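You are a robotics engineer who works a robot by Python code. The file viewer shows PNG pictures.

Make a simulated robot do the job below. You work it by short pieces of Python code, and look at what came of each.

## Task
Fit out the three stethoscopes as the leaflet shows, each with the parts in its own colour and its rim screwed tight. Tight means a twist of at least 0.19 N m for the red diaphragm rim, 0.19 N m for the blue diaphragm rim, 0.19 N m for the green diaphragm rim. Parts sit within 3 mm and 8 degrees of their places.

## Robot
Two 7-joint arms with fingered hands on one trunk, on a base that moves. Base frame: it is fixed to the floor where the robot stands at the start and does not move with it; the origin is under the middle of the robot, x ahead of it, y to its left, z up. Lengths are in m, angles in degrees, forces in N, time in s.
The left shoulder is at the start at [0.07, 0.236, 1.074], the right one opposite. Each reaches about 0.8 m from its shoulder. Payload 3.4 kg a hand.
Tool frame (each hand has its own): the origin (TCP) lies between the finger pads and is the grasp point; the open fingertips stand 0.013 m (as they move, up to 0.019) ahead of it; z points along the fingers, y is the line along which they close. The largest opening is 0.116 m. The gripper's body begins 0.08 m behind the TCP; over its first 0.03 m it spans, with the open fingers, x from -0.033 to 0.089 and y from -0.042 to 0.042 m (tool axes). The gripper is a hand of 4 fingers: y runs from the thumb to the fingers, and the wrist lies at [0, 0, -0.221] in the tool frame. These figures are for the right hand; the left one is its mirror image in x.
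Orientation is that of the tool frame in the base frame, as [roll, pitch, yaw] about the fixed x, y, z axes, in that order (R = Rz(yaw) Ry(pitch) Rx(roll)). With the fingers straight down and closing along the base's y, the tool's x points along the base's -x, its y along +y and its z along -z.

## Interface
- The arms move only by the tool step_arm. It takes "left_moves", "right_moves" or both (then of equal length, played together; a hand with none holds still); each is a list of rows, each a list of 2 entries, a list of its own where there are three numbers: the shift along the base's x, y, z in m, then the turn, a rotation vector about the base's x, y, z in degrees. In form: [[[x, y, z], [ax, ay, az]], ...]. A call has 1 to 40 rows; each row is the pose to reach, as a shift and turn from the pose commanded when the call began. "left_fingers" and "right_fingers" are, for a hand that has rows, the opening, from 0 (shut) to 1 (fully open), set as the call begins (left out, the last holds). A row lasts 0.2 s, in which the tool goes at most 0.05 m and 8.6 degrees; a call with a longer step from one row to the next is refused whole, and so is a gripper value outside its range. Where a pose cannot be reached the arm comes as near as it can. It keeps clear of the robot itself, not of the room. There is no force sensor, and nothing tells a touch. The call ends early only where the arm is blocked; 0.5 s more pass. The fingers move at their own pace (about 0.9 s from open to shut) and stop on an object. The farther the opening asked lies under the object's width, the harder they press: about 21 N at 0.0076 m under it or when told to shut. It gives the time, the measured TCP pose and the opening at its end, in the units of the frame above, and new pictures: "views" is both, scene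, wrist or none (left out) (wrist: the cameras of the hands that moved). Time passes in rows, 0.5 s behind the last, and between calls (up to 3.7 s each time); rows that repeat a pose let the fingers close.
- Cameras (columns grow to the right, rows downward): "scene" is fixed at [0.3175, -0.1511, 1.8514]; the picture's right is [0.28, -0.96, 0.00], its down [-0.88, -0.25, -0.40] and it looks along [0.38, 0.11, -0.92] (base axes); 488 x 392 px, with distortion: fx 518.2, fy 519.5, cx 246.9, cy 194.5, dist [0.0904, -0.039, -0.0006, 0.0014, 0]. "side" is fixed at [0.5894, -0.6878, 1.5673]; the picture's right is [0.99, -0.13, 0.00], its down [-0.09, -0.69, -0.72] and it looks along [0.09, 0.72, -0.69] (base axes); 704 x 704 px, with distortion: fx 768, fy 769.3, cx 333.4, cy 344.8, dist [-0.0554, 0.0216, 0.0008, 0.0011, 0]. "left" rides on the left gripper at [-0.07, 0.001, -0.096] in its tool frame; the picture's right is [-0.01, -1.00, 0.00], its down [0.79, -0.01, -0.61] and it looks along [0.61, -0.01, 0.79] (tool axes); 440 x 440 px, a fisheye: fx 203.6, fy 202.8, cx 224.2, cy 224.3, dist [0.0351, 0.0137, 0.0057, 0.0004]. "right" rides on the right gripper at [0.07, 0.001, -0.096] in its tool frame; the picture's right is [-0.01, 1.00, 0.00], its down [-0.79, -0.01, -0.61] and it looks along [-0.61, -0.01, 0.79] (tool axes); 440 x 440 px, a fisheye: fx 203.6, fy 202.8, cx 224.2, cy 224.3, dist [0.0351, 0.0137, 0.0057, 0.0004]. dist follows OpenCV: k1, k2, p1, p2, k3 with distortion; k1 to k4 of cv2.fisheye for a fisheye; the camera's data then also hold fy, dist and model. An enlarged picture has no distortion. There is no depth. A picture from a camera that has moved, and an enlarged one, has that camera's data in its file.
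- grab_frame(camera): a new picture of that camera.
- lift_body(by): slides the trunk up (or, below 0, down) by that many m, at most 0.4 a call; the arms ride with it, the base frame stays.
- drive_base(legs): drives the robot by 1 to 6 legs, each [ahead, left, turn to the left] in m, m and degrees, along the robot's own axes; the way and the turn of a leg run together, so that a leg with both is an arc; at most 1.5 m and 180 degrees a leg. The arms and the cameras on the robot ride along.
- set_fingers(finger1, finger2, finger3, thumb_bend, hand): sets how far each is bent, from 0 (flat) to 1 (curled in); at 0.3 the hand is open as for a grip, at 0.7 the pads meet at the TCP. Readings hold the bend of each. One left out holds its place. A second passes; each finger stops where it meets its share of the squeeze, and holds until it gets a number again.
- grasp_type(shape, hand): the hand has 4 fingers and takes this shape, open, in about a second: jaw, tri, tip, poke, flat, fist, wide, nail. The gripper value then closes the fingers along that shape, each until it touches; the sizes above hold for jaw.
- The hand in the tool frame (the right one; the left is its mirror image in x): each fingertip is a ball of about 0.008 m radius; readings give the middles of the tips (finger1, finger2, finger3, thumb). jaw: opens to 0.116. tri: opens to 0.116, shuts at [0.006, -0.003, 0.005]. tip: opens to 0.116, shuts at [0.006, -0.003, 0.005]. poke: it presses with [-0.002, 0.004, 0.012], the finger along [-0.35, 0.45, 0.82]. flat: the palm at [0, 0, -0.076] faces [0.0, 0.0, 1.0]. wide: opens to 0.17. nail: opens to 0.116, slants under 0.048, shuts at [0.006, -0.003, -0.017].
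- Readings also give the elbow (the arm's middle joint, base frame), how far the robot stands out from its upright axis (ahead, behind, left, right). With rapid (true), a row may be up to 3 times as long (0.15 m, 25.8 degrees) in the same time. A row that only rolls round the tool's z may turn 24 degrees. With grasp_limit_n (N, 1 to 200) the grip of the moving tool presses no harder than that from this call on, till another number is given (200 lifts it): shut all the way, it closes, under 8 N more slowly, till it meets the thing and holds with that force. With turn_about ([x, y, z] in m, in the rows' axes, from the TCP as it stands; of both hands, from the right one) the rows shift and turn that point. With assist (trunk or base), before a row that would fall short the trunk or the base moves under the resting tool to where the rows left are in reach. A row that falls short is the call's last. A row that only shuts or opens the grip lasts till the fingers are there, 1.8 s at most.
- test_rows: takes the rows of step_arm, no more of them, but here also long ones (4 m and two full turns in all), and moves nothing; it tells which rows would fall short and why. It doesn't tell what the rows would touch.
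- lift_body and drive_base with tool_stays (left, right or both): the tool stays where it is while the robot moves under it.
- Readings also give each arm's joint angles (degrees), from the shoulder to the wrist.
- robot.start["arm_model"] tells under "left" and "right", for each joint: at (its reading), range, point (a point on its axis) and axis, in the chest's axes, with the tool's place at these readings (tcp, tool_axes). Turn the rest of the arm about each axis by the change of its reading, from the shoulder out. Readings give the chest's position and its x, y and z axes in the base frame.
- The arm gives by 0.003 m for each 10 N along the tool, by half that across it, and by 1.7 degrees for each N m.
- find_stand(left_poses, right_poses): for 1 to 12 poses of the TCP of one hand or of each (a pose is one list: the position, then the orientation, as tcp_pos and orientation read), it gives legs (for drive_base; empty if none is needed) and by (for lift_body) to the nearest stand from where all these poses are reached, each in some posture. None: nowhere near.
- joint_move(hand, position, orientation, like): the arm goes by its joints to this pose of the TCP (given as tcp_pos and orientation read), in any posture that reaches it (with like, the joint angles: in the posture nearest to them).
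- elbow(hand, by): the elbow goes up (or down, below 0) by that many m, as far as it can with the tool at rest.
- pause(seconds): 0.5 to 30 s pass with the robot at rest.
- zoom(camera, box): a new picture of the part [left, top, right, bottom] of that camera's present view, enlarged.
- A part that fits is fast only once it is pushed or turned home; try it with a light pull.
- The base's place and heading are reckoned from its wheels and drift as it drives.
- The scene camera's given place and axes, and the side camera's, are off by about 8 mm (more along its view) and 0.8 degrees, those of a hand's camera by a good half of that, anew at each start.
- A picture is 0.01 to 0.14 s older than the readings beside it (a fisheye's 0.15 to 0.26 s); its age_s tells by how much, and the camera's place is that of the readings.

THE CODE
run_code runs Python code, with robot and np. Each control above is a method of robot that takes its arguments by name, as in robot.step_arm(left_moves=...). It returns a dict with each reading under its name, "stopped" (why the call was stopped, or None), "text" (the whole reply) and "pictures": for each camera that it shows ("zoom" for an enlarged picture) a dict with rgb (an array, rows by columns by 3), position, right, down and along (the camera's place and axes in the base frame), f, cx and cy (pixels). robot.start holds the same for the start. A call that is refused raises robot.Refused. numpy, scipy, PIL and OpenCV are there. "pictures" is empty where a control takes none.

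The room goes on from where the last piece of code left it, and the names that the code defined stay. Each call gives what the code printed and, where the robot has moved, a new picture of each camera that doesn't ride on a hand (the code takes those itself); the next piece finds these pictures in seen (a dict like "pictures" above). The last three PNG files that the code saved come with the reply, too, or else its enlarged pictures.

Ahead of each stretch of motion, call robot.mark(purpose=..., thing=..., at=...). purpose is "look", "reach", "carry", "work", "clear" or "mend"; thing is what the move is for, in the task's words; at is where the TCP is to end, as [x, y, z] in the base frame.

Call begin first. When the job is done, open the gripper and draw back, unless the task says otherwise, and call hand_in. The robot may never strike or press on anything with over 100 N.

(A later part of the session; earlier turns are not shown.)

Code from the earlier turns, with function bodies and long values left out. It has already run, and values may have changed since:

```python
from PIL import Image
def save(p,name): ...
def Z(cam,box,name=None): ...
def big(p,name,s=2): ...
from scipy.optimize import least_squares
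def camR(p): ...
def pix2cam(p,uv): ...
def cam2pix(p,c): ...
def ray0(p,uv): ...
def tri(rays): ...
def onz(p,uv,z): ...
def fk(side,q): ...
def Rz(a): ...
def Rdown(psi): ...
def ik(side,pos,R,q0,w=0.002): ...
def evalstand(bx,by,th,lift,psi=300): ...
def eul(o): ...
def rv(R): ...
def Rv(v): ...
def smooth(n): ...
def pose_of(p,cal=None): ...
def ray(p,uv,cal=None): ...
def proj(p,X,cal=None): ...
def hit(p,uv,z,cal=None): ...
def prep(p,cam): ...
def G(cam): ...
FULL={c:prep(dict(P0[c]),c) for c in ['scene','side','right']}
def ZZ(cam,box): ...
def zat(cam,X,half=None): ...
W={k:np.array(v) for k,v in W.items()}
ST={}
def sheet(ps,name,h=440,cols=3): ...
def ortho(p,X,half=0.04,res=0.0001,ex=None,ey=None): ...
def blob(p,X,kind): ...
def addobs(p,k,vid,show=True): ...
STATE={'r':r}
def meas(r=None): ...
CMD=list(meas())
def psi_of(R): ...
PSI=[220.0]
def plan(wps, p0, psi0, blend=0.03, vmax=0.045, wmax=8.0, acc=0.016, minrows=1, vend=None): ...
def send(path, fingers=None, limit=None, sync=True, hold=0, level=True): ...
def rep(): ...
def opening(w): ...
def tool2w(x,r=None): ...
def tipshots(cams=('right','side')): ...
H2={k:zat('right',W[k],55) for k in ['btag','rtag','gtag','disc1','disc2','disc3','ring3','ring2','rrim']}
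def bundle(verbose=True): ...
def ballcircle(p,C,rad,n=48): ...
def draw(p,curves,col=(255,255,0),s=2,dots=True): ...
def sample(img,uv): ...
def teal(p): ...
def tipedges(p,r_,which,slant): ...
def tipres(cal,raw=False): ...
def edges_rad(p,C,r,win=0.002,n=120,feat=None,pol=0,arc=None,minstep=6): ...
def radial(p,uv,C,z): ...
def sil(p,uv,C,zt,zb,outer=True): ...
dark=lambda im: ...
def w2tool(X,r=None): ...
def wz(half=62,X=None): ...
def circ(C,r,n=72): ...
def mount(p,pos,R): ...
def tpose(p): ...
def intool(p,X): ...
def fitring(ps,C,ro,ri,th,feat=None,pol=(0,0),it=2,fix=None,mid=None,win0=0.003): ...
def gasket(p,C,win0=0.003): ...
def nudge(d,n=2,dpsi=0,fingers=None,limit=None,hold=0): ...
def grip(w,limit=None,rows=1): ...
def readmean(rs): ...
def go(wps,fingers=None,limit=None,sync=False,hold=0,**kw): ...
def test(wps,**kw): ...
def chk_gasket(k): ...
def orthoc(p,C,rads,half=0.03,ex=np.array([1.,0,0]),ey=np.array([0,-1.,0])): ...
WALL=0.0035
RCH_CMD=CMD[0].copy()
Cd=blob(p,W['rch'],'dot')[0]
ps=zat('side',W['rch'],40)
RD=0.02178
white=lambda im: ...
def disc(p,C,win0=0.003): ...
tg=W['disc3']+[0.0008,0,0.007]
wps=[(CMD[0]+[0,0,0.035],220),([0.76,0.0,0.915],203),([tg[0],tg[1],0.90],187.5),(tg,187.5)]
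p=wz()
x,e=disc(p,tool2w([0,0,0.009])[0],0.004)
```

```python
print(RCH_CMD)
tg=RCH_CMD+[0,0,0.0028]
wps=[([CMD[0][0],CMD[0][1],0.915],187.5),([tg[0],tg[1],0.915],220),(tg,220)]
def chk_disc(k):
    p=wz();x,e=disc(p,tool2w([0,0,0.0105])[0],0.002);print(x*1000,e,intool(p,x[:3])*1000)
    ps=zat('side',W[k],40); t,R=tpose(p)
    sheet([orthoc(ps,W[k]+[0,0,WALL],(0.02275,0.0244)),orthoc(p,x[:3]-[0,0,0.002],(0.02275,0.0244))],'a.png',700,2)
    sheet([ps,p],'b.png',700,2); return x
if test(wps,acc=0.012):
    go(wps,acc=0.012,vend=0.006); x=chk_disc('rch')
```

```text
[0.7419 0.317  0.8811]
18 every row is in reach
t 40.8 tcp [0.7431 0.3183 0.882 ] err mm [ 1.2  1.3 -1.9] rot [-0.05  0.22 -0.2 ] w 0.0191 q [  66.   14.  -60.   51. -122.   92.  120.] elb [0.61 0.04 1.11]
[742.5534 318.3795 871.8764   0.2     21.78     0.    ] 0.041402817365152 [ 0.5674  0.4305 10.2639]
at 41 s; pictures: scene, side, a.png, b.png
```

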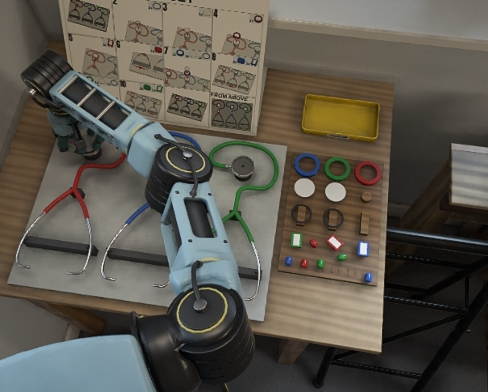

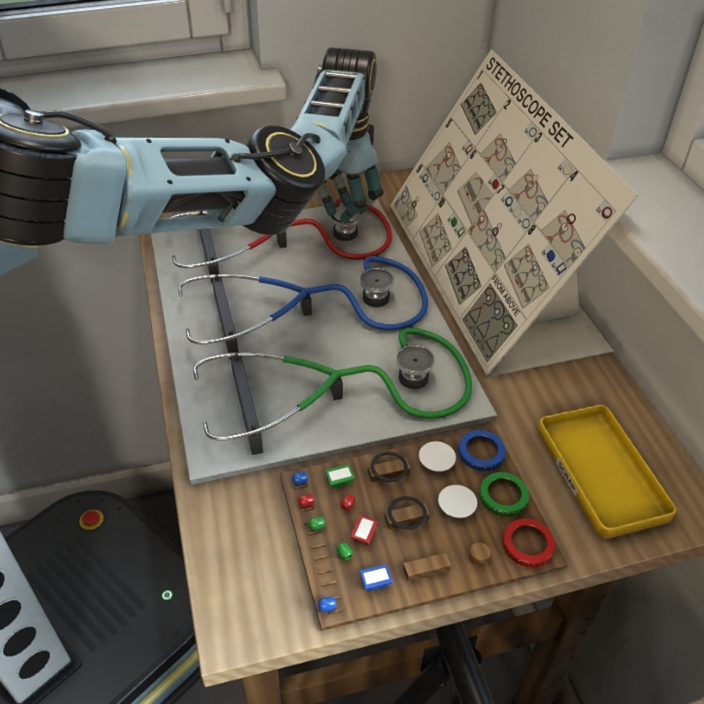

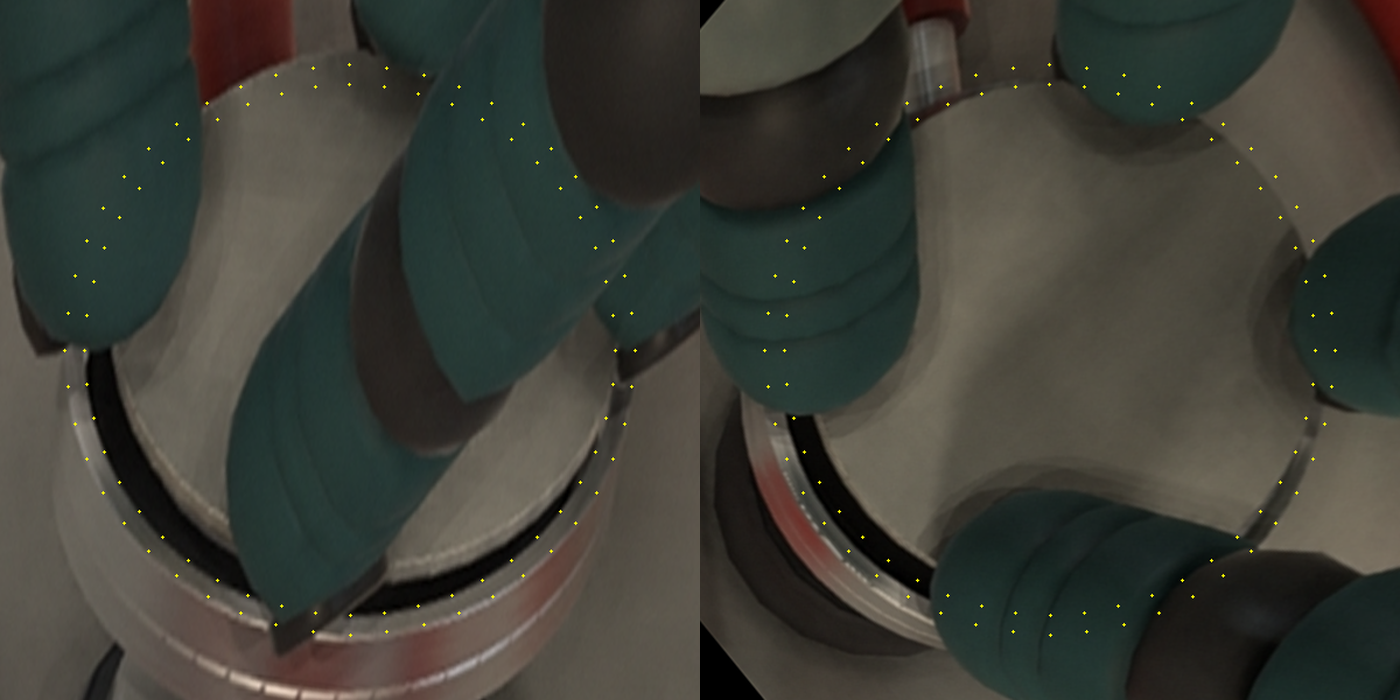

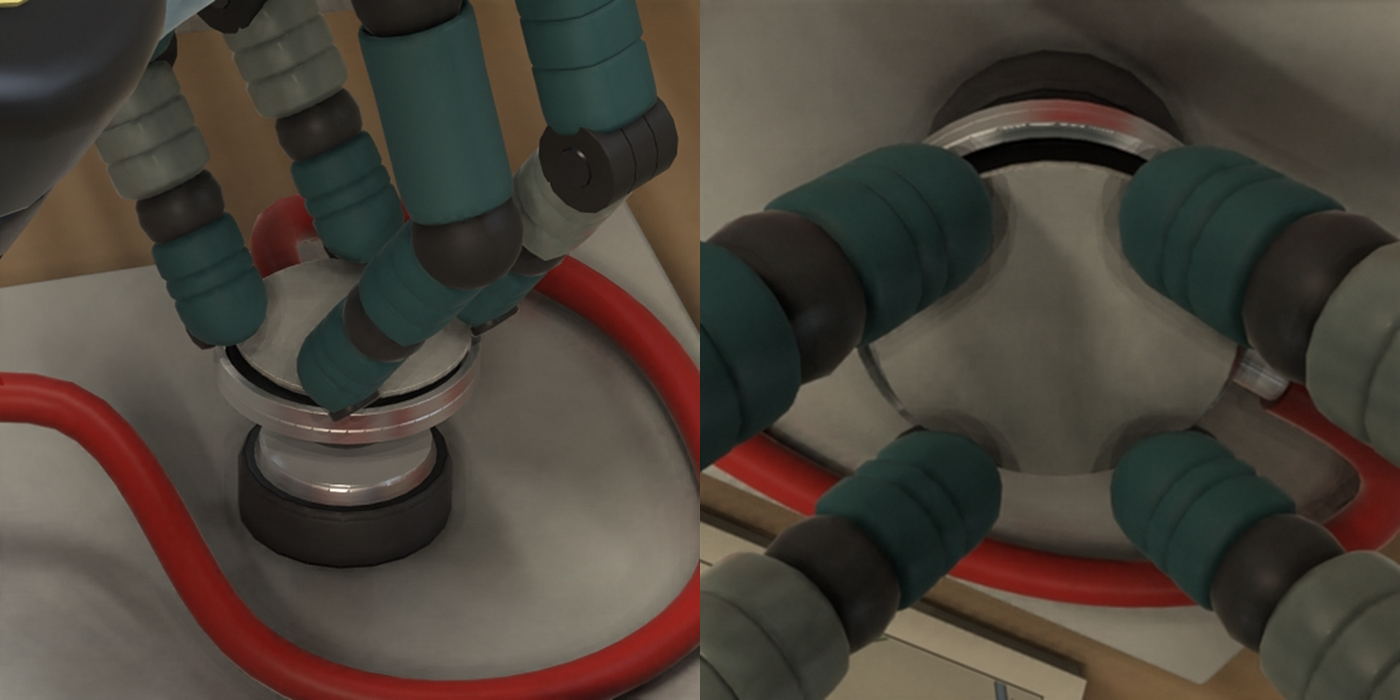

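```python
send([(CMD[0]+[-0.0006,0,-0.0008],220),(CMD[0]+[-0.0006,0,-0.002],220)],sync=False)
ps=zat('side',W['rch'],40);im1=orthoc(ps,W['rch']+[0,0,WALL],(0.02275,0.0244))
robot.mark(purpose='clear',thing='diaphragm in the red chestpiece',at=CMD[0].tolist())
grip(0.052)
RCH_CMD=CMD[0].copy()
p=wz();ps=zat('side',W['rch'],40)
sheet([im1,orthoc(ps,W['rch']+[0,0,WALL],(0.02275,0.0244)),ps,p],'a.png',700,2)
x,e=disc(p,tool2w([0,0,0.013])[0],0.002);print(x*1000,e,intool(p,x[:3])*1000)
```

```text
t 41.6 tcp [0.7407 0.3187 0.8821] err mm [-0.6  1.7  0.2] rot [ 0.08  0.06 -0.1 ] w 0.0193 q [  66.   14.  -60.   51. -123.   92.  120.] elb [0.61 0.04 1.11]
t 42.9 tcp [0.742  0.3168 0.8801] err mm [ 0.7 -0.2 -1.8] rot [ 0.03  0.28 -0.2 ] w 0.0523 q [  65.   14.  -60.   51. -122.   92.  120.] elb [0.61 0.04 1.11]
[[ 19.   33.3   4.4]
 [-19.7  32.5   4.4]
 [-19.2 -34.9   5.1]
 [ 18.7 -35.2   5.1]] None
[740.9141 318.386  869.0016   0.2     21.78     0.    ] 0.029500699690557262 [-0.3063  1.1222 11.4788]
at 43 s; pictures: scene, side, a.png
```

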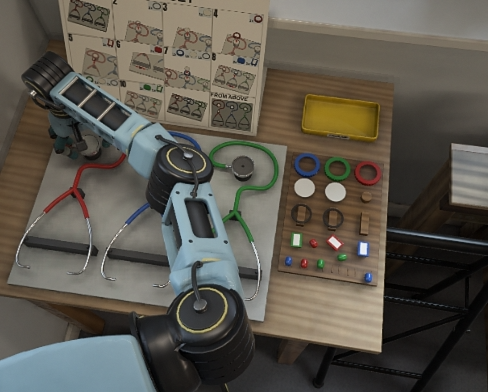

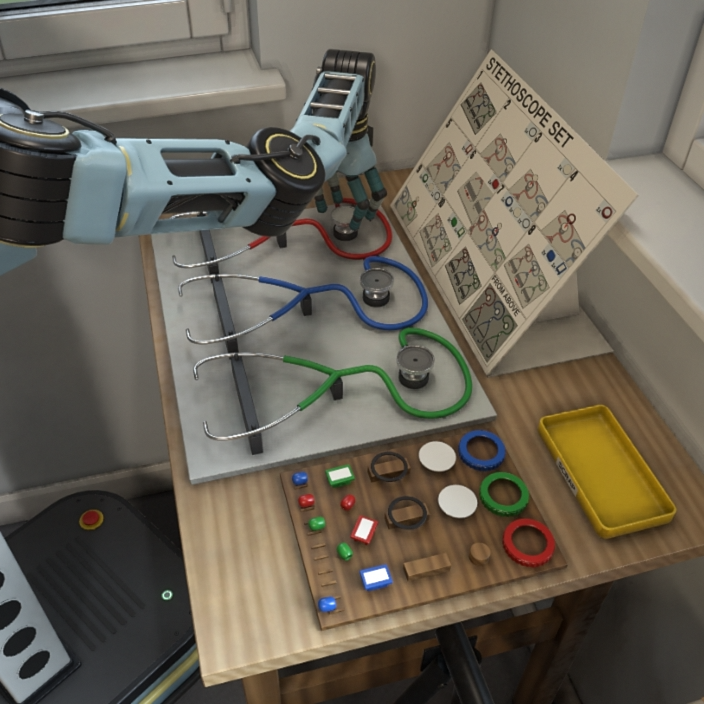

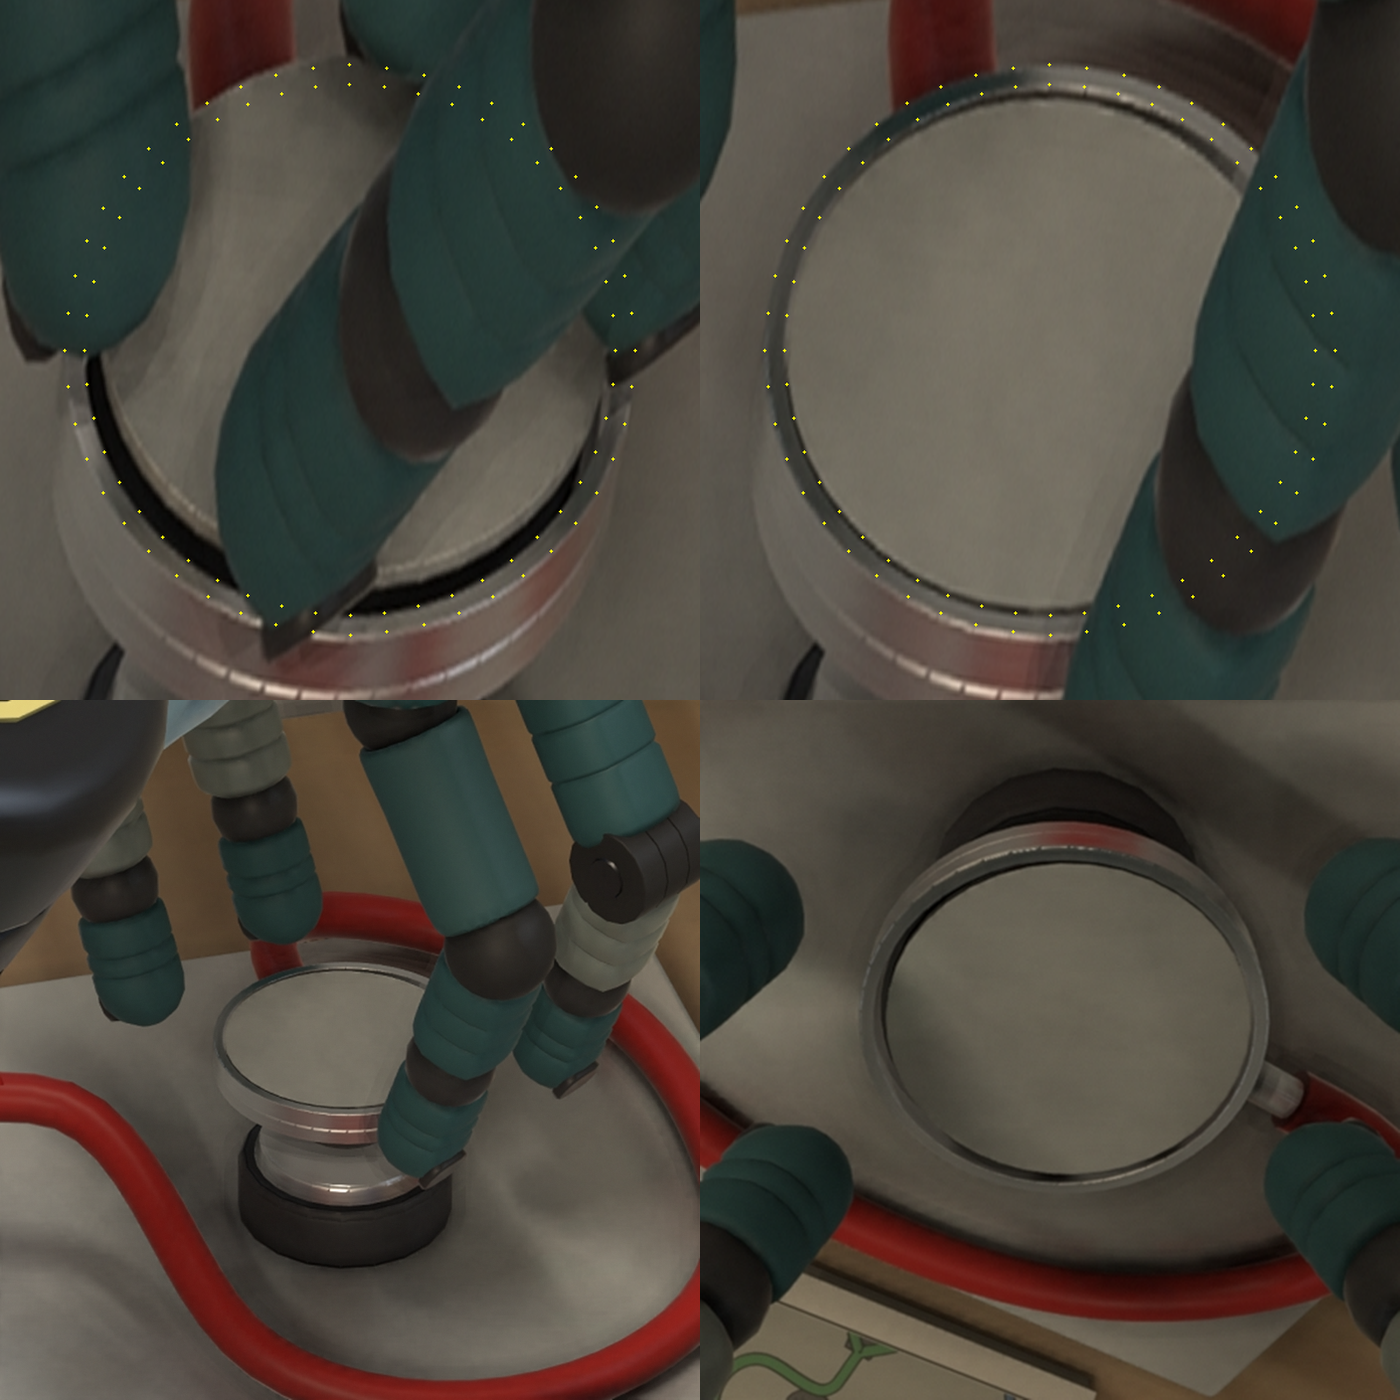

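```python
def chroma(col):
    i={'r':0,'g':1,'b':2}[col]
    return lambda im: 255*im[...,i]/(im.sum(2)+15)
def fitinner(ps,C,r,col,it=3,fixr=None,win0=0.003):
    # top inner edge of a rim: only the near half (as seen from the camera) is a true outline
    x=np.r_[C,r]
    for i in range(it):
        E=[]
        for p in ps:
            o=pose_of(p)[0];az=np.degrees(np.arctan2(o[1]-x[1],o[0]-x[0]))
            E.append((p,edges_rad(p,x[:3],x[3],win0 if i==0 else 0.001,feat=chroma(col),pol=1,arc=lambda t:np.abs((t-az+180)%360-180)<95,minstep=3)))
        x0=x.copy()
        def f(x):
            r_=np.concatenate([radial(p,e,x,x[2])-x[3] for p,e in E])*1000; r_=np.sign(r_)*0.15*np.sqrt(np.log1p((r_/0.15)**2))
            return np.r_[r_,(x-x0)*10,(x[3]-fixr)*1e5 if fixr else 0]
        s=least_squares(f,x,x_scale=0.001);x=s.x
    return x,np.median(np.abs(s.fun))
for k in ['rrim','grim','brim']:
    ps=[ST[k,'side'],ST[k,'scene']]+([H2[k]] if k in H2 else [])
    x,e=fitinner(ps,np.r_[W[k][:2]+[0.002,0],0.840],0.019,k[0]);print(k,x*1000,e);W[k]=x[:3]
sheet([orthoc(ST['rrim',c],W['rrim'],(0.019,0.027,0.029),0.04) for c in ['side','scene']]+[orthoc(H2['rrim'],W['rrim'],(0.019,0.027,0.029),0.04),orthoc(zat('side',W['rrim']),W['rrim']-[0,0,0.010],(0.027,0.029),0.04)],'a.png',700,2)
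```

```text
rrim [ 857.6037 -276.1318  838.1976   18.778 ] 0.1787242825686483
grim [ 849.6911 -210.1873  836.9145   18.8249] 0.04987796606888105
brim [ 841.5221 -144.6159  837.006    18.8339] 0.0066298593956651535
at 43 s; pictures: a.png
```

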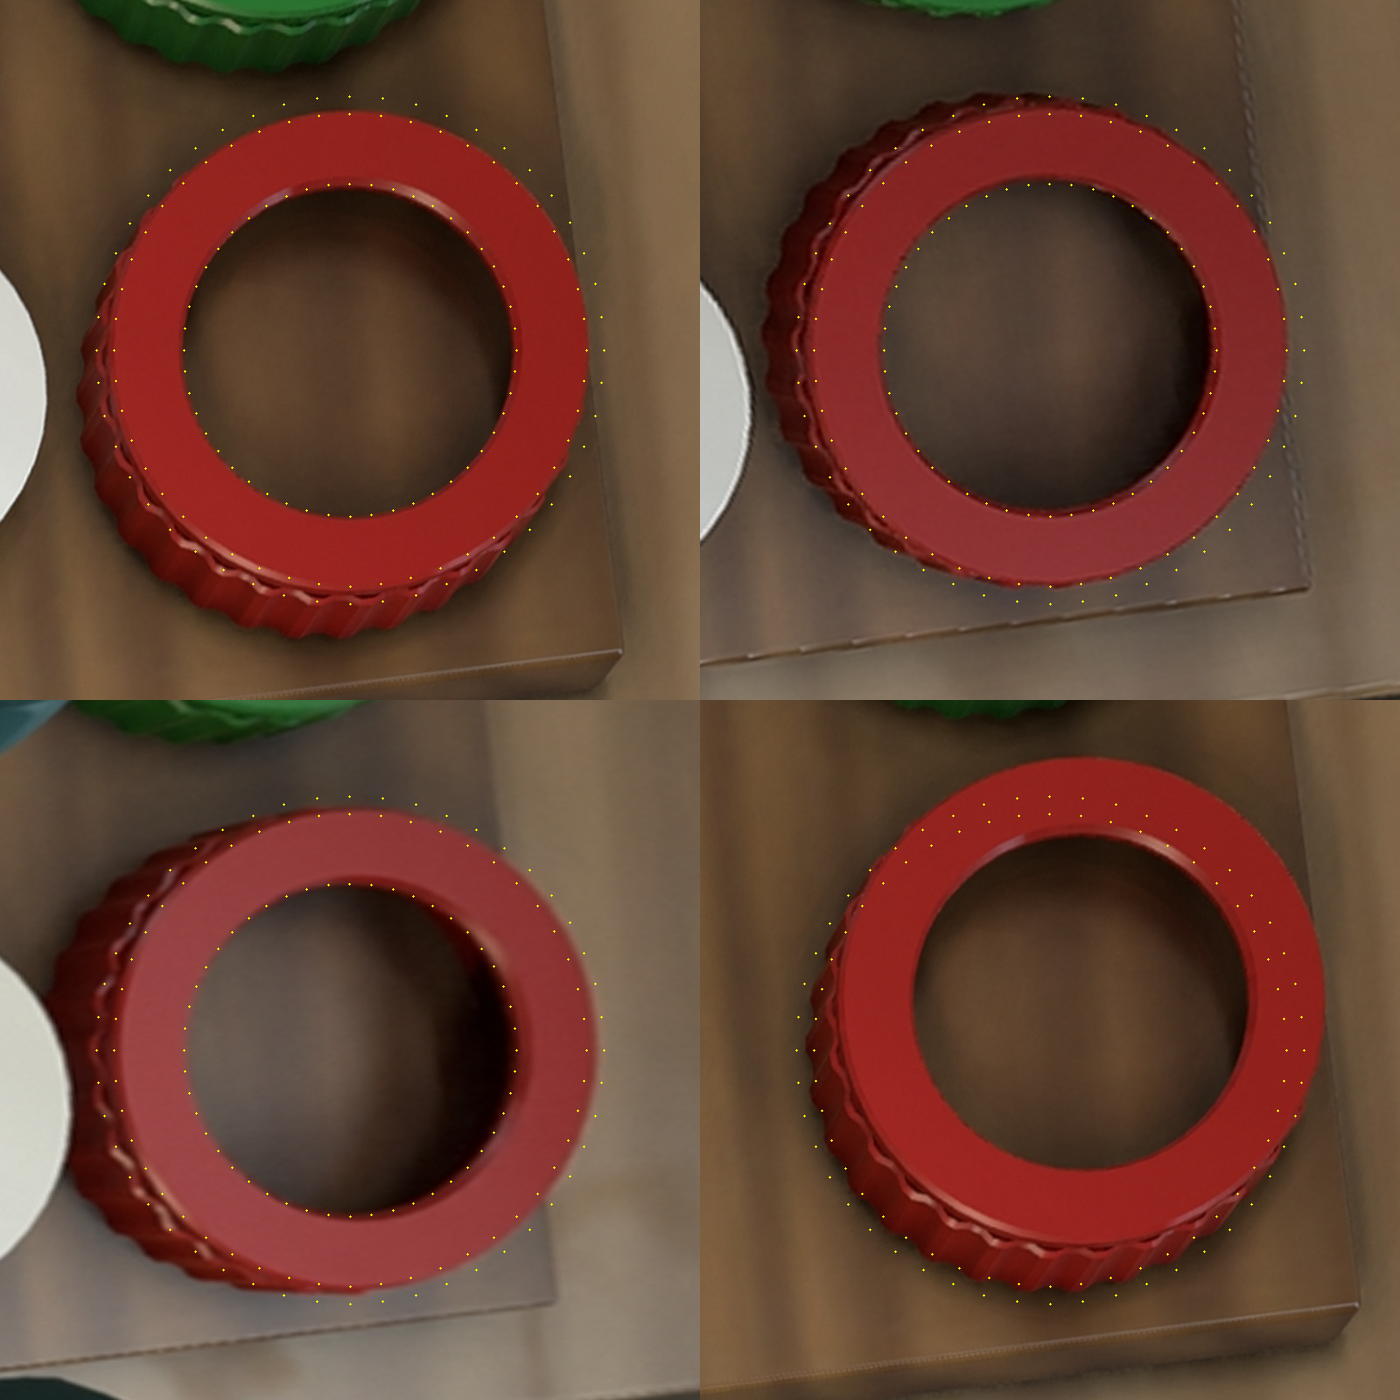

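```python
a=ZZ('side',[530,390,690,550]);b=ZZ('scene',[290,85,400,173])
sheet([a,b],'a.png',700,2)
for z in (0.84,0.85,0.86):
    print(z,hit(FULL['side'],[[541,421],[600,533]],z).round(3).tolist(),hit(FULL['scene'],[[303,127],[377,135]],z).round(3).tolist())
print(W['rrim'])
```

```text
0.84 [[0.925, -0.116, 0.84], [0.937, -0.28, 0.84]] [[0.928, -0.115, 0.84], [0.952, -0.277, 0.84]]
0.85 [[0.92, -0.124, 0.85], [0.932, -0.286, 0.85]] [[0.922, -0.115, 0.85], [0.946, -0.276, 0.85]]
0.86 [[0.915, -0.132, 0.86], [0.927, -0.291, 0.86]] [[0.916, -0.115, 0.86], [0.94, -0.275, 0.86]]
[ 0.8576 -0.2761  0.8382]
at 43 s; pictures: a.png
```

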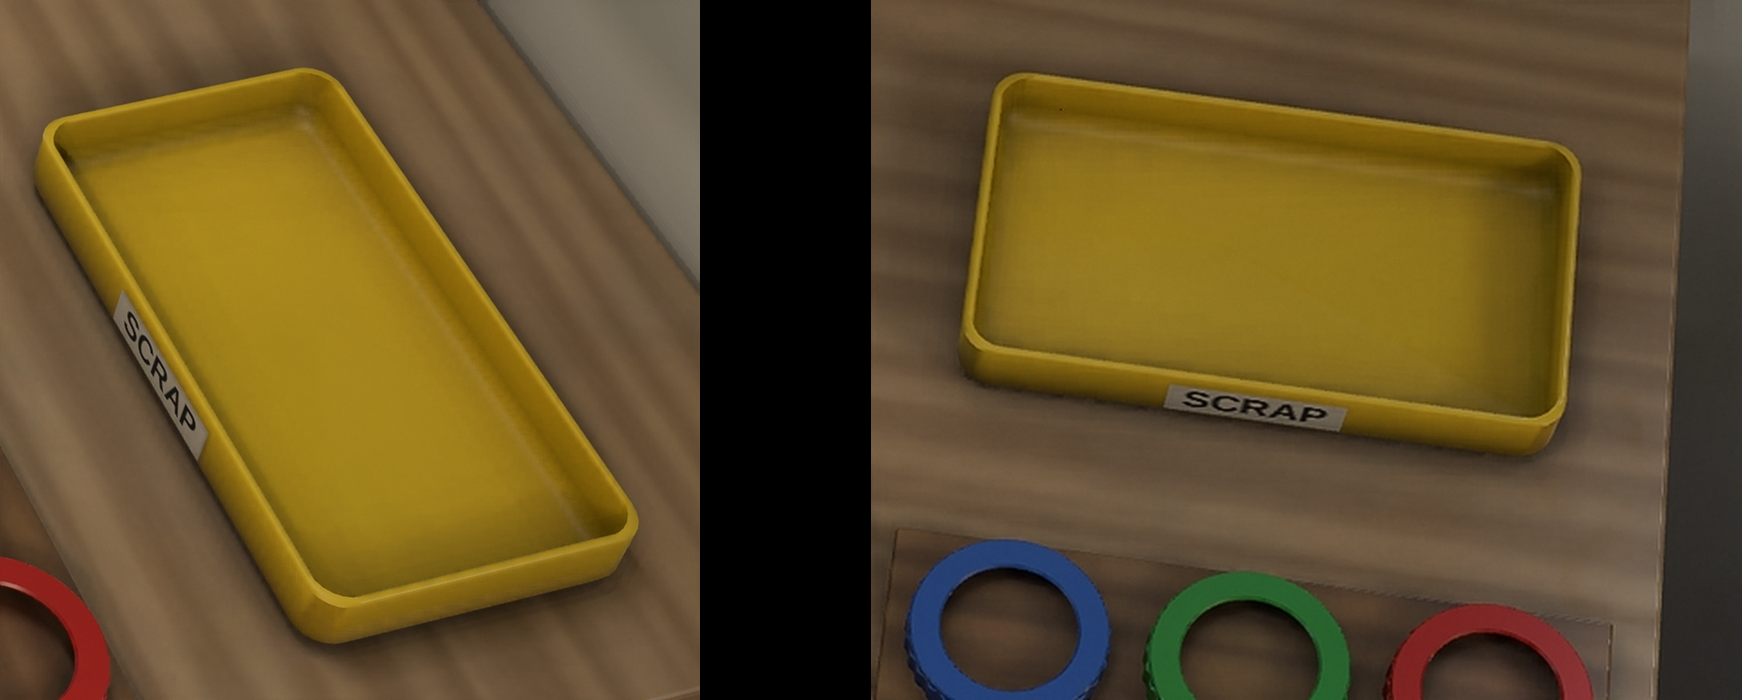

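```python
def fitrim(ps,C,col,it=3,fixr=(0.0188,0.0272),win0=0.003,fixz=None):
    x=np.r_[C,0.0188,0.0272]
    for i in range(it):
        E=[]
        for p in ps:
            o=pose_of(p)[0];az=np.degrees(np.arctan2(o[1]-x[1],o[0]-x[0]));w=win0 if i==0 else 0.001
            E.append((p,edges_rad(p,x[:3],x[3],w,feat=chroma(col),pol=1,arc=lambda t:np.abs((t-az+180)%360-180)<90,minstep=6),
                        edges_rad(p,x[:3],x[4],w,feat=chroma(col),pol=-1,arc=lambda t:np.abs((t-az+180)%360-180)>115,minstep=6)))
        x0=x.copy()
        def f(x):
            r_=np.concatenate([np.r_[radial(p,a,x,x[2])-x[3],radial(p,b,x,x[2])-x[4]] for p,a,b in E])*1000; r_=np.sign(r_)*0.15*np.sqrt(np.log1p((r_/0.15)**2))
            return np.r_[r_,(x-x0)*10,(x[3:]-fixr)*1e5 if fixr else [0,0],(x[2]-fixz)*1e5 if fixz else 0]
        s=least_squares(f,x,x_scale=0.001);x=s.x
    return x,np.median(np.abs(s.fun))
for k in ['rrim','grim','brim']:
    x,e=fitrim([ST[k,'side'],ST[k,'scene']],np.r_[W[k][:2],0.838],k[0],fixr=None);print(k,x*1000,e);W[k]=x[:3]
tg=np.r_[W['rrim'][:2]+[0.0006,0.0012],0.8432]
robot.mark(purpose='reach',thing='red diaphragm rim',at=tg.tolist())
wps=[(CMD[0]+[0,0,0.035],220),([0.79,0.0,0.915],260),([tg[0],tg[1],0.895],295),(tg,295)]
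if test(wps):
    go(wps,fingers=opening(0.056),vend=0.006)
    p=wz(70);x,e=fitrim([p],W['rrim'],'r');print(x*1000,e,intool(p,x[:3])*1000)
    Image.fromarray(draw(p,[circ(x[:3],x[3]),circ(x[:3],x[4])])).save('a.png');save(zat('side',W['rrim']),'b.png')
```

```text
rrim [ 857.7871 -275.7078  836.9188   18.8142   27.7068] 0.04719492923374716
grim [ 849.6505 -210.1695  837.0412   18.8713   27.6054] 0.04953250352130074
brim [ 841.519  -144.6081  837.1046   18.8835   27.5829] 0.0433619603003938
17 every row is in reach
t 48.2 tcp [ 0.8567 -0.2746  0.8414] err mm [-1.7 -0.1 -1.8] rot [-0.27  0.1  -0.2 ] w 0.0559 q [ 30.  92. -63.  66. -73.  61. -15.] elb [ 0.58 -0.29  1.21]
[ 857.5499 -276.409   838.1663   18.8      27.2   ] 0.051051659347559585 [ 2.0454 -0.6883  3.0998]
at 48 s; pictures: scene, side, a.png, b.png
```

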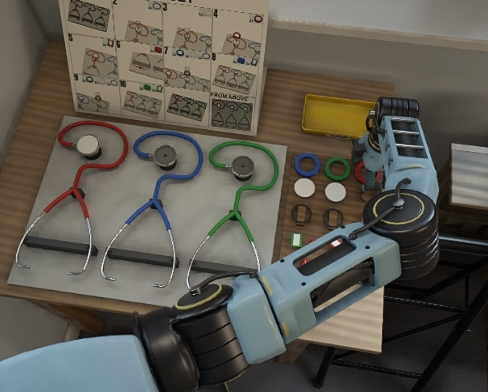

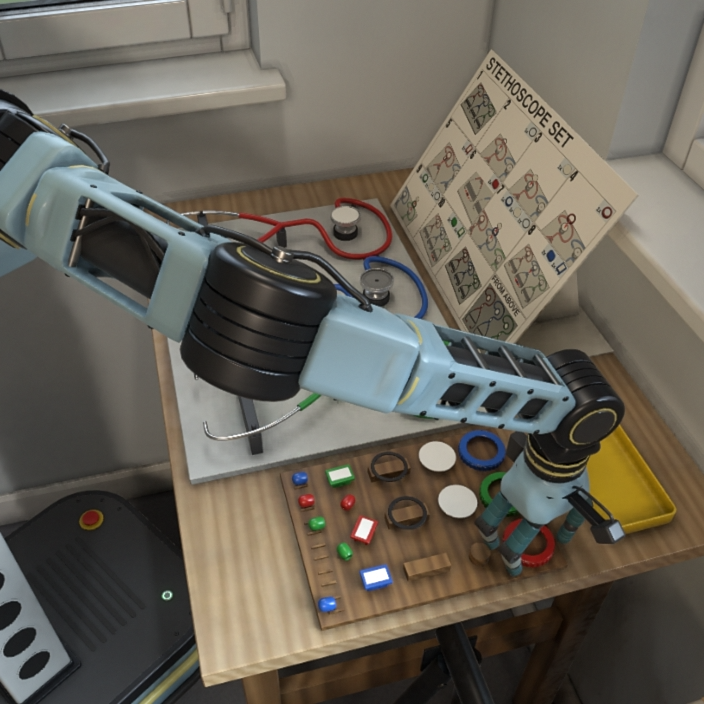

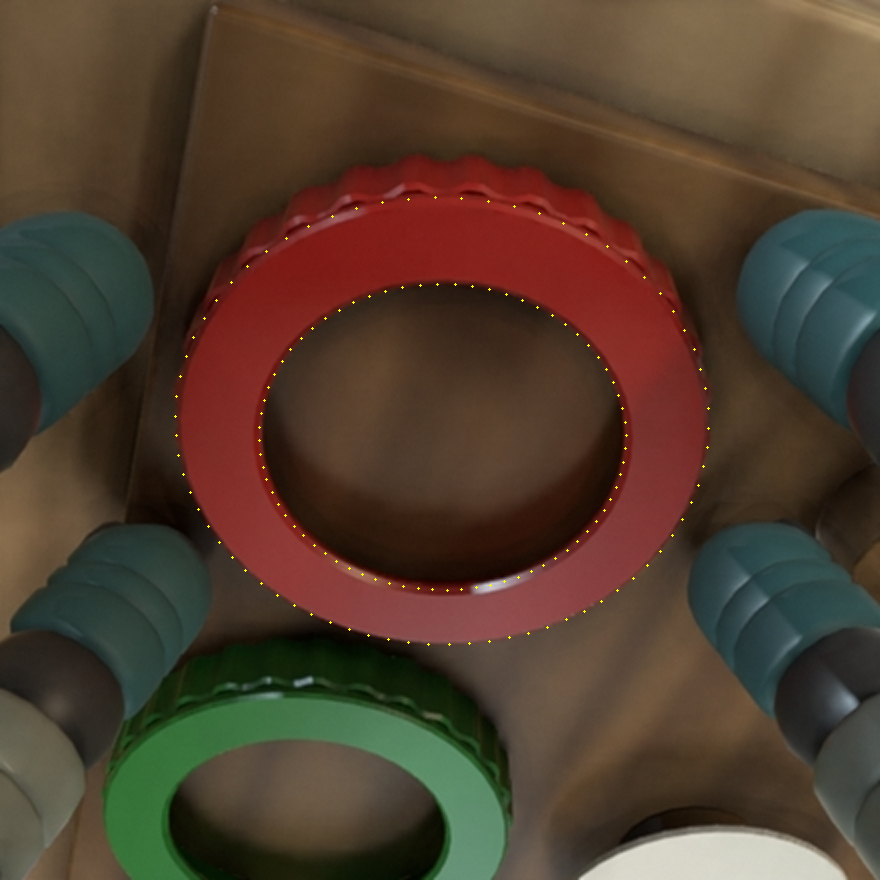

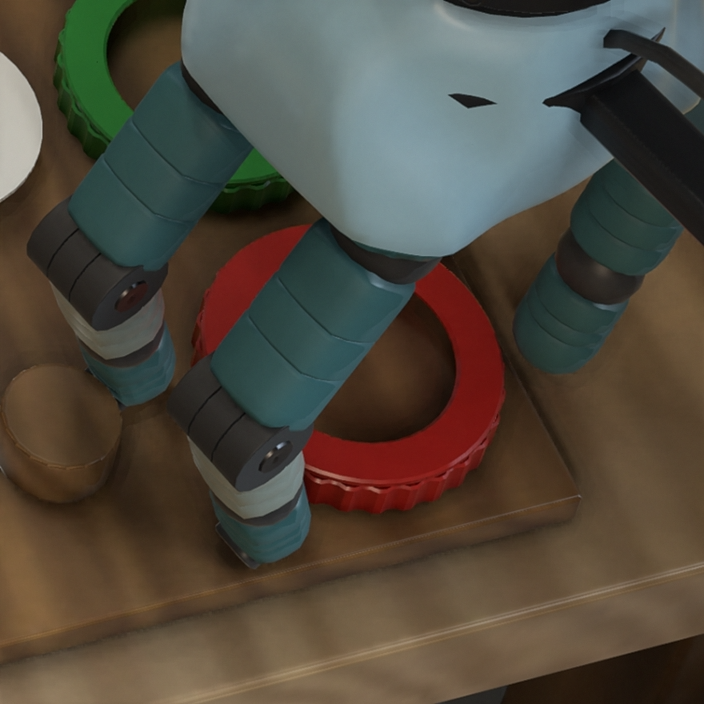

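```python
RR=(0.01887,0.0276)
def rim_in_hand(col,z=0.005,win0=0.003,show=None):
    p=wz(70);t,R=tpose(p);x,e=fitrim([p],t+R@np.array([0,0,z]),col,fixr=RR,win0=win0);tl=intool(p,x[:3])
    print('rim',(x[:3]*1000).round(1),'res %.2f'%e,'tool',(tl*1000).round(2))
    if show: Image.fromarray(draw(p,[circ(x[:3],x[3]),circ(x[:3],x[4])])).save(show)
    return p,x,tl
rim_in_hand('r')
grip(0,8)
rim_in_hand('r')
robot.mark(purpose='carry',thing='red diaphragm rim to the red chestpiece',at=(RCH_CMD+[0,0,0.002]).tolist())
nudge([0,0,0.016],n=3);print(np.array(STATE['r']['right_fingertips'])*1000)
rim_in_hand('r',0.006,show='a.png');save(zat('side',W['rrim']+[0,0,0.015]),'b.png')
```

```text
rim [ 857.3 -275.9  837.1] res 0.05 tool [ 1.49 -0.72  4.16]
t 49.5 tcp [ 0.8556 -0.2749  0.8438] err mm [-2.8 -0.4  0.6] rot [-0.27  0.1  -0.2 ] w 0.0406 q [ 30.  92. -63.  66. -73.  61. -15.] elb [ 0.58 -0.29  1.2 ]
[[ 19.3  29.4   3.6]
 [-18.9  26.9   3.8]
 [-19.3 -27.4   4.5]
 [ 18.6 -28.2   3.1]] None
rim [ 856. -276.  838.] res 0.09 tool [1.81 0.57 4.22]
t 50.7 tcp [ 0.8574 -0.2743  0.8578] err mm [-1.   0.2 -1.4] rot [-0.27  0.1  -0.2 ] w 0.04 q [ 30.  94. -62.  67. -73.  63. -15.] elb [ 0.58 -0.29  1.21]
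[[ 19.   29.3   5. ]
 [-18.9  26.9   3.8]
 [-18.7 -25.7   4.1]
 [ 18.6 -28.2   3.1]]
rim [ 857.1 -276.4  852.6] res 0.05 tool [1.69 0.56 4.85]
at 51 s; pictures: scene, side, a.png, b.png
```

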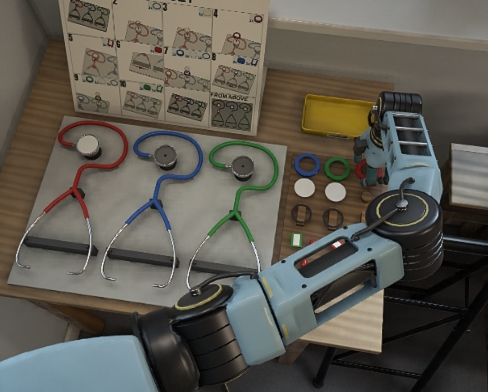

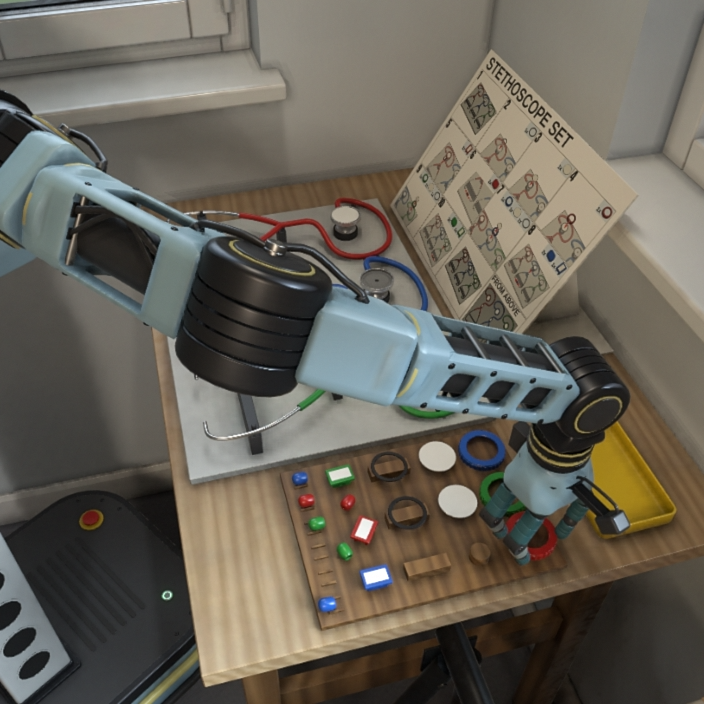

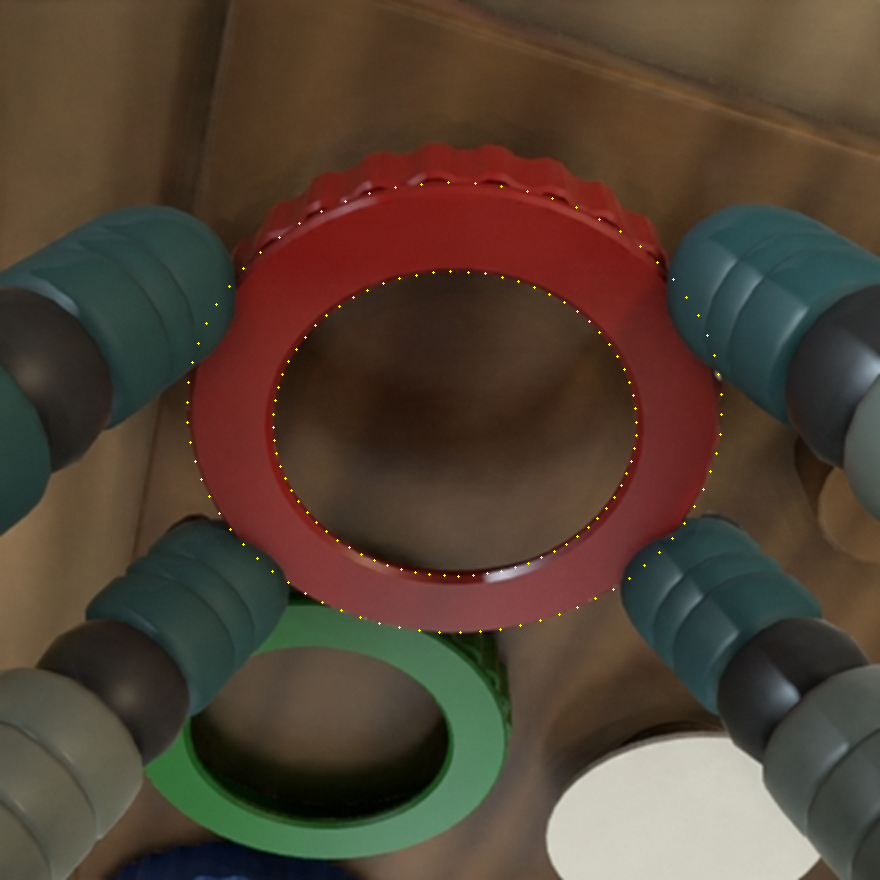

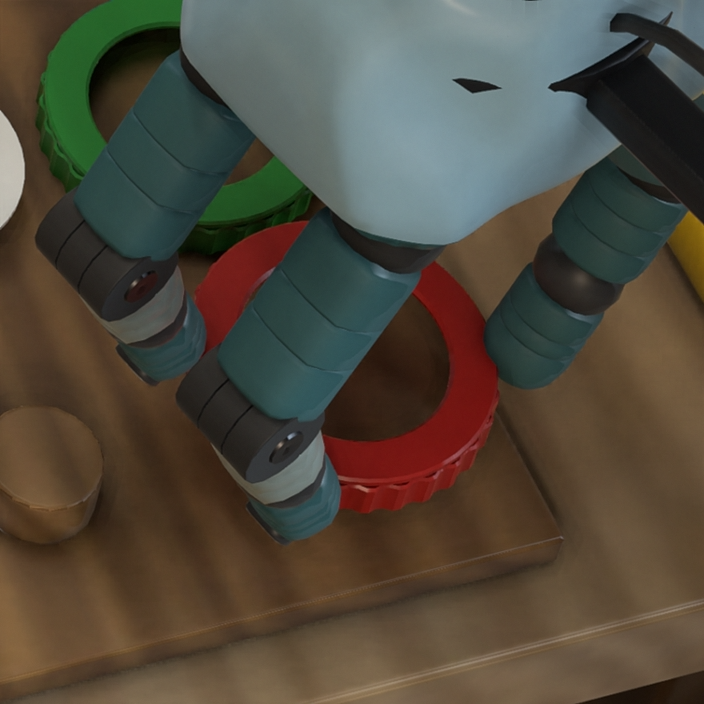

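```python
CC={'r':np.array([0.7415,0.3182,0.8704])}   # chestpiece top in commanded coordinates
def tcp_for(X,tl,psi): return np.array(X)-Rdown(psi)@np.array(tl)
tl=np.array([0.0017,0.00056,0.00485]); ps0=480
tg=tcp_for(CC['r']+[0,0,0.009+0.005],tl,ps0)
wps=[([CMD[0][0]-0.004,CMD[0][1]+0.005,0.915],305),([tg[0],tg[1],0.915],ps0-5),(tg,ps0)]
def chk_rim(col):
    p,x,tl=rim_in_hand(col,0.005,0.002)
    k=col+'ch'; ps=zat('side',W[k],40); sc=zat('scene',W[k],28)
    xs,e=fitrim([ps],np.r_[W[k][:2],x[2]],col,fixr=RR,fixz=x[2]);print('side',(xs[:3]-W[k])*1000,e)
    sheet([draw(p,[circ(x[:3],x[3]),circ(x[:3],x[4])]),draw(ps,[circ(xs[:3],x[3],36),circ(xs[:3],x[4],36)],s=1),sc],'a.png',620,3)
    return p,x,tl,ps
if test(wps,acc=0.014):
    go(wps,acc=0.014,vend=0.007); p,x,tl,ps=chk_rim('r')
```

```text
26 right hand would fall short: row 25, 26 (row 25: joint 5, 7 at its end (1 is at the shoulder); short by 0.002 m and 36.0 degrees; another posture of the arm reaches the last pose; with assist the robot looks for a place from which the rows are in reach)
at 51 s; pictures: scene, side
```

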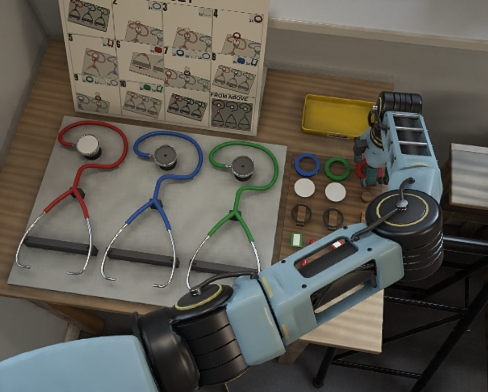

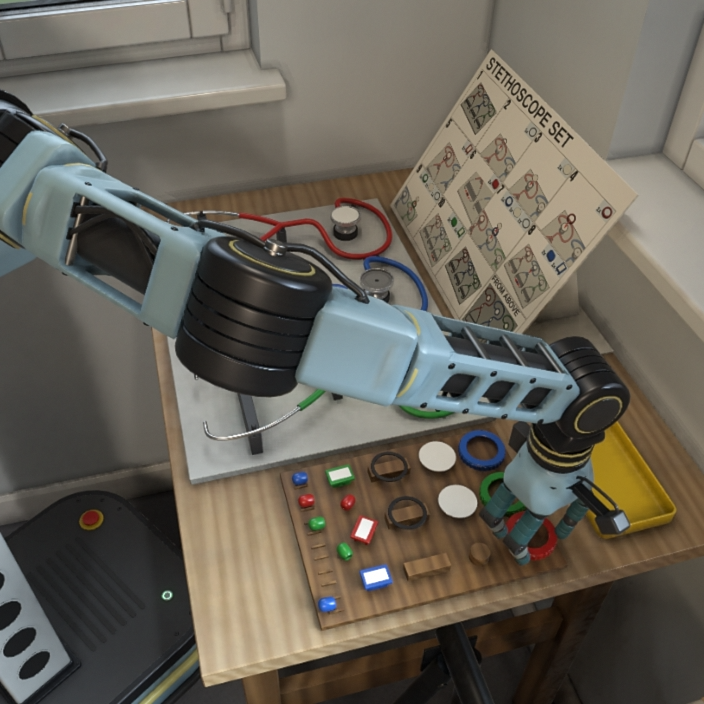

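```python
def send(path,fingers=None,limit=None,sync=False,hold=0,quiet=False):
    path=list(path)+[path[-1]]*hold; res=None
    while path:
        chunk,path=path[:40],path[40:]
        rows=[[(np.array(p)-CMD[0]).tolist(),[0,0,float(ps-PSI[0])]] for p,ps in chunk]
        kw={}
        if fingers is not None: kw['right_fingers']=float(fingers)
        if limit is not None: kw['grasp_limit_n']=limit
        res=robot.step_arm(right_moves=rows,**kw); STATE['r']=res
        CMD[0],CMD[1]=np.array(chunk[-1][0]),Rdown(chunk[-1][1]); PSI[0]=chunk[-1][1]
        if res['stopped']: print('STOPPED',res['stopped'],res['text']);break
    if not quiet: rep()
    return res
def test(wps,**kw):
    pth=plan(wps,CMD[0],PSI[0],**kw)[:40]
    t=robot.test_rows(right_moves=[[(p-CMD[0]).tolist(),[0,0,float(ps-PSI[0])]] for p,ps in pth])['text'];print(len(pth),t.split('\nright fingertips')[0]); return t.startswith('every row')
if test(wps,acc=0.014):
    go(wps,acc=0.014,vend=0.007); p,x,tl,ps=chk_rim('r')
```

```text
26 every row is in reach
t 56.7 tcp [0.7399 0.3189 0.8887] err mm [-2.   2.5 -0.5] rot [-0.22 -0.01 -0.4 ] w 0.0 q [  70.   16.  -70.   52. -114.   89. -137.] elb [0.62 0.04 1.13]
rim [739.1 319.2 883.1] res 0.05 tool [0.81 0.15 5.06]
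side [ 0.6131 -2.3298 17.6507] 0.031499336284898545
at 57 s; pictures: scene, side
```

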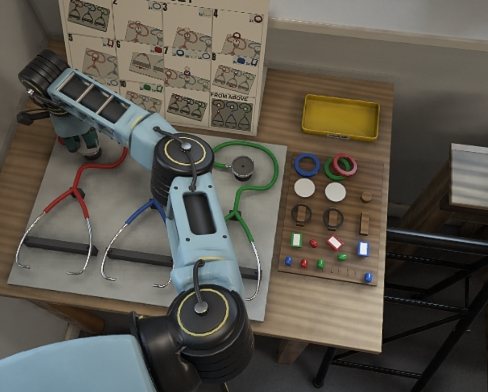

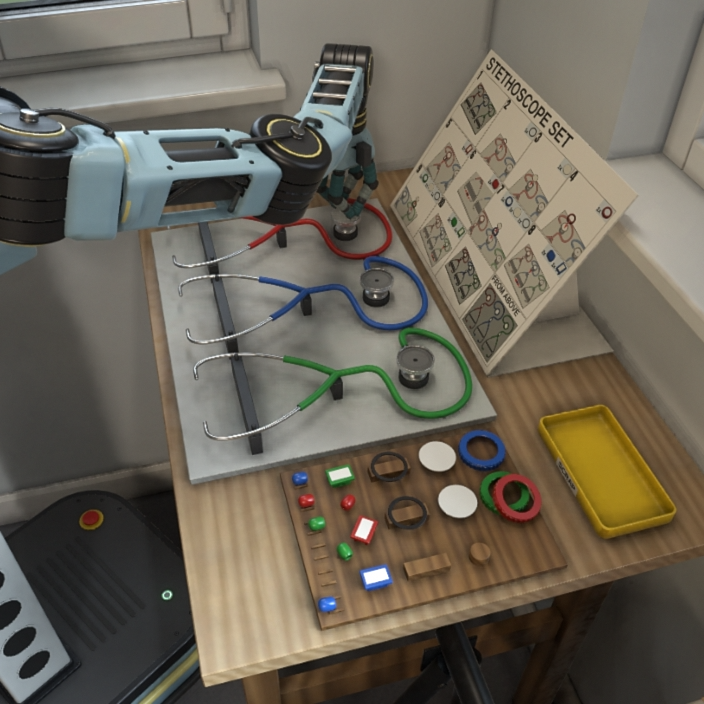

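```python
X=W['grim']+[0.005,-0.01,0.008]
a=zat('side',X);b=zat('scene',X);M1=(a,b)
sheet([a,b],'a.png',800,2)
X0,_=tri([ray(FULL['side'],[517,496]),ray(FULL['scene'],[344.5,165])]);print(X0)
x,e=fitrim([a,b],X0,'r',fixr=RR);print(x*1000,e)
sheet([orthoc(a,x[:3],RR,0.05),orthoc(b,x[:3],RR,0.05)],'b.png',800,2)
ps=zat('side',W['rch'],40);save(ps,'c.png')
```

```text
[ 0.8586 -0.2229  0.844 ]
[ 862.7754 -220.1985  836.0932   18.8699   27.6   ] 0.18110295951022343
at 57 s; pictures: a.png, b.png, c.png
```

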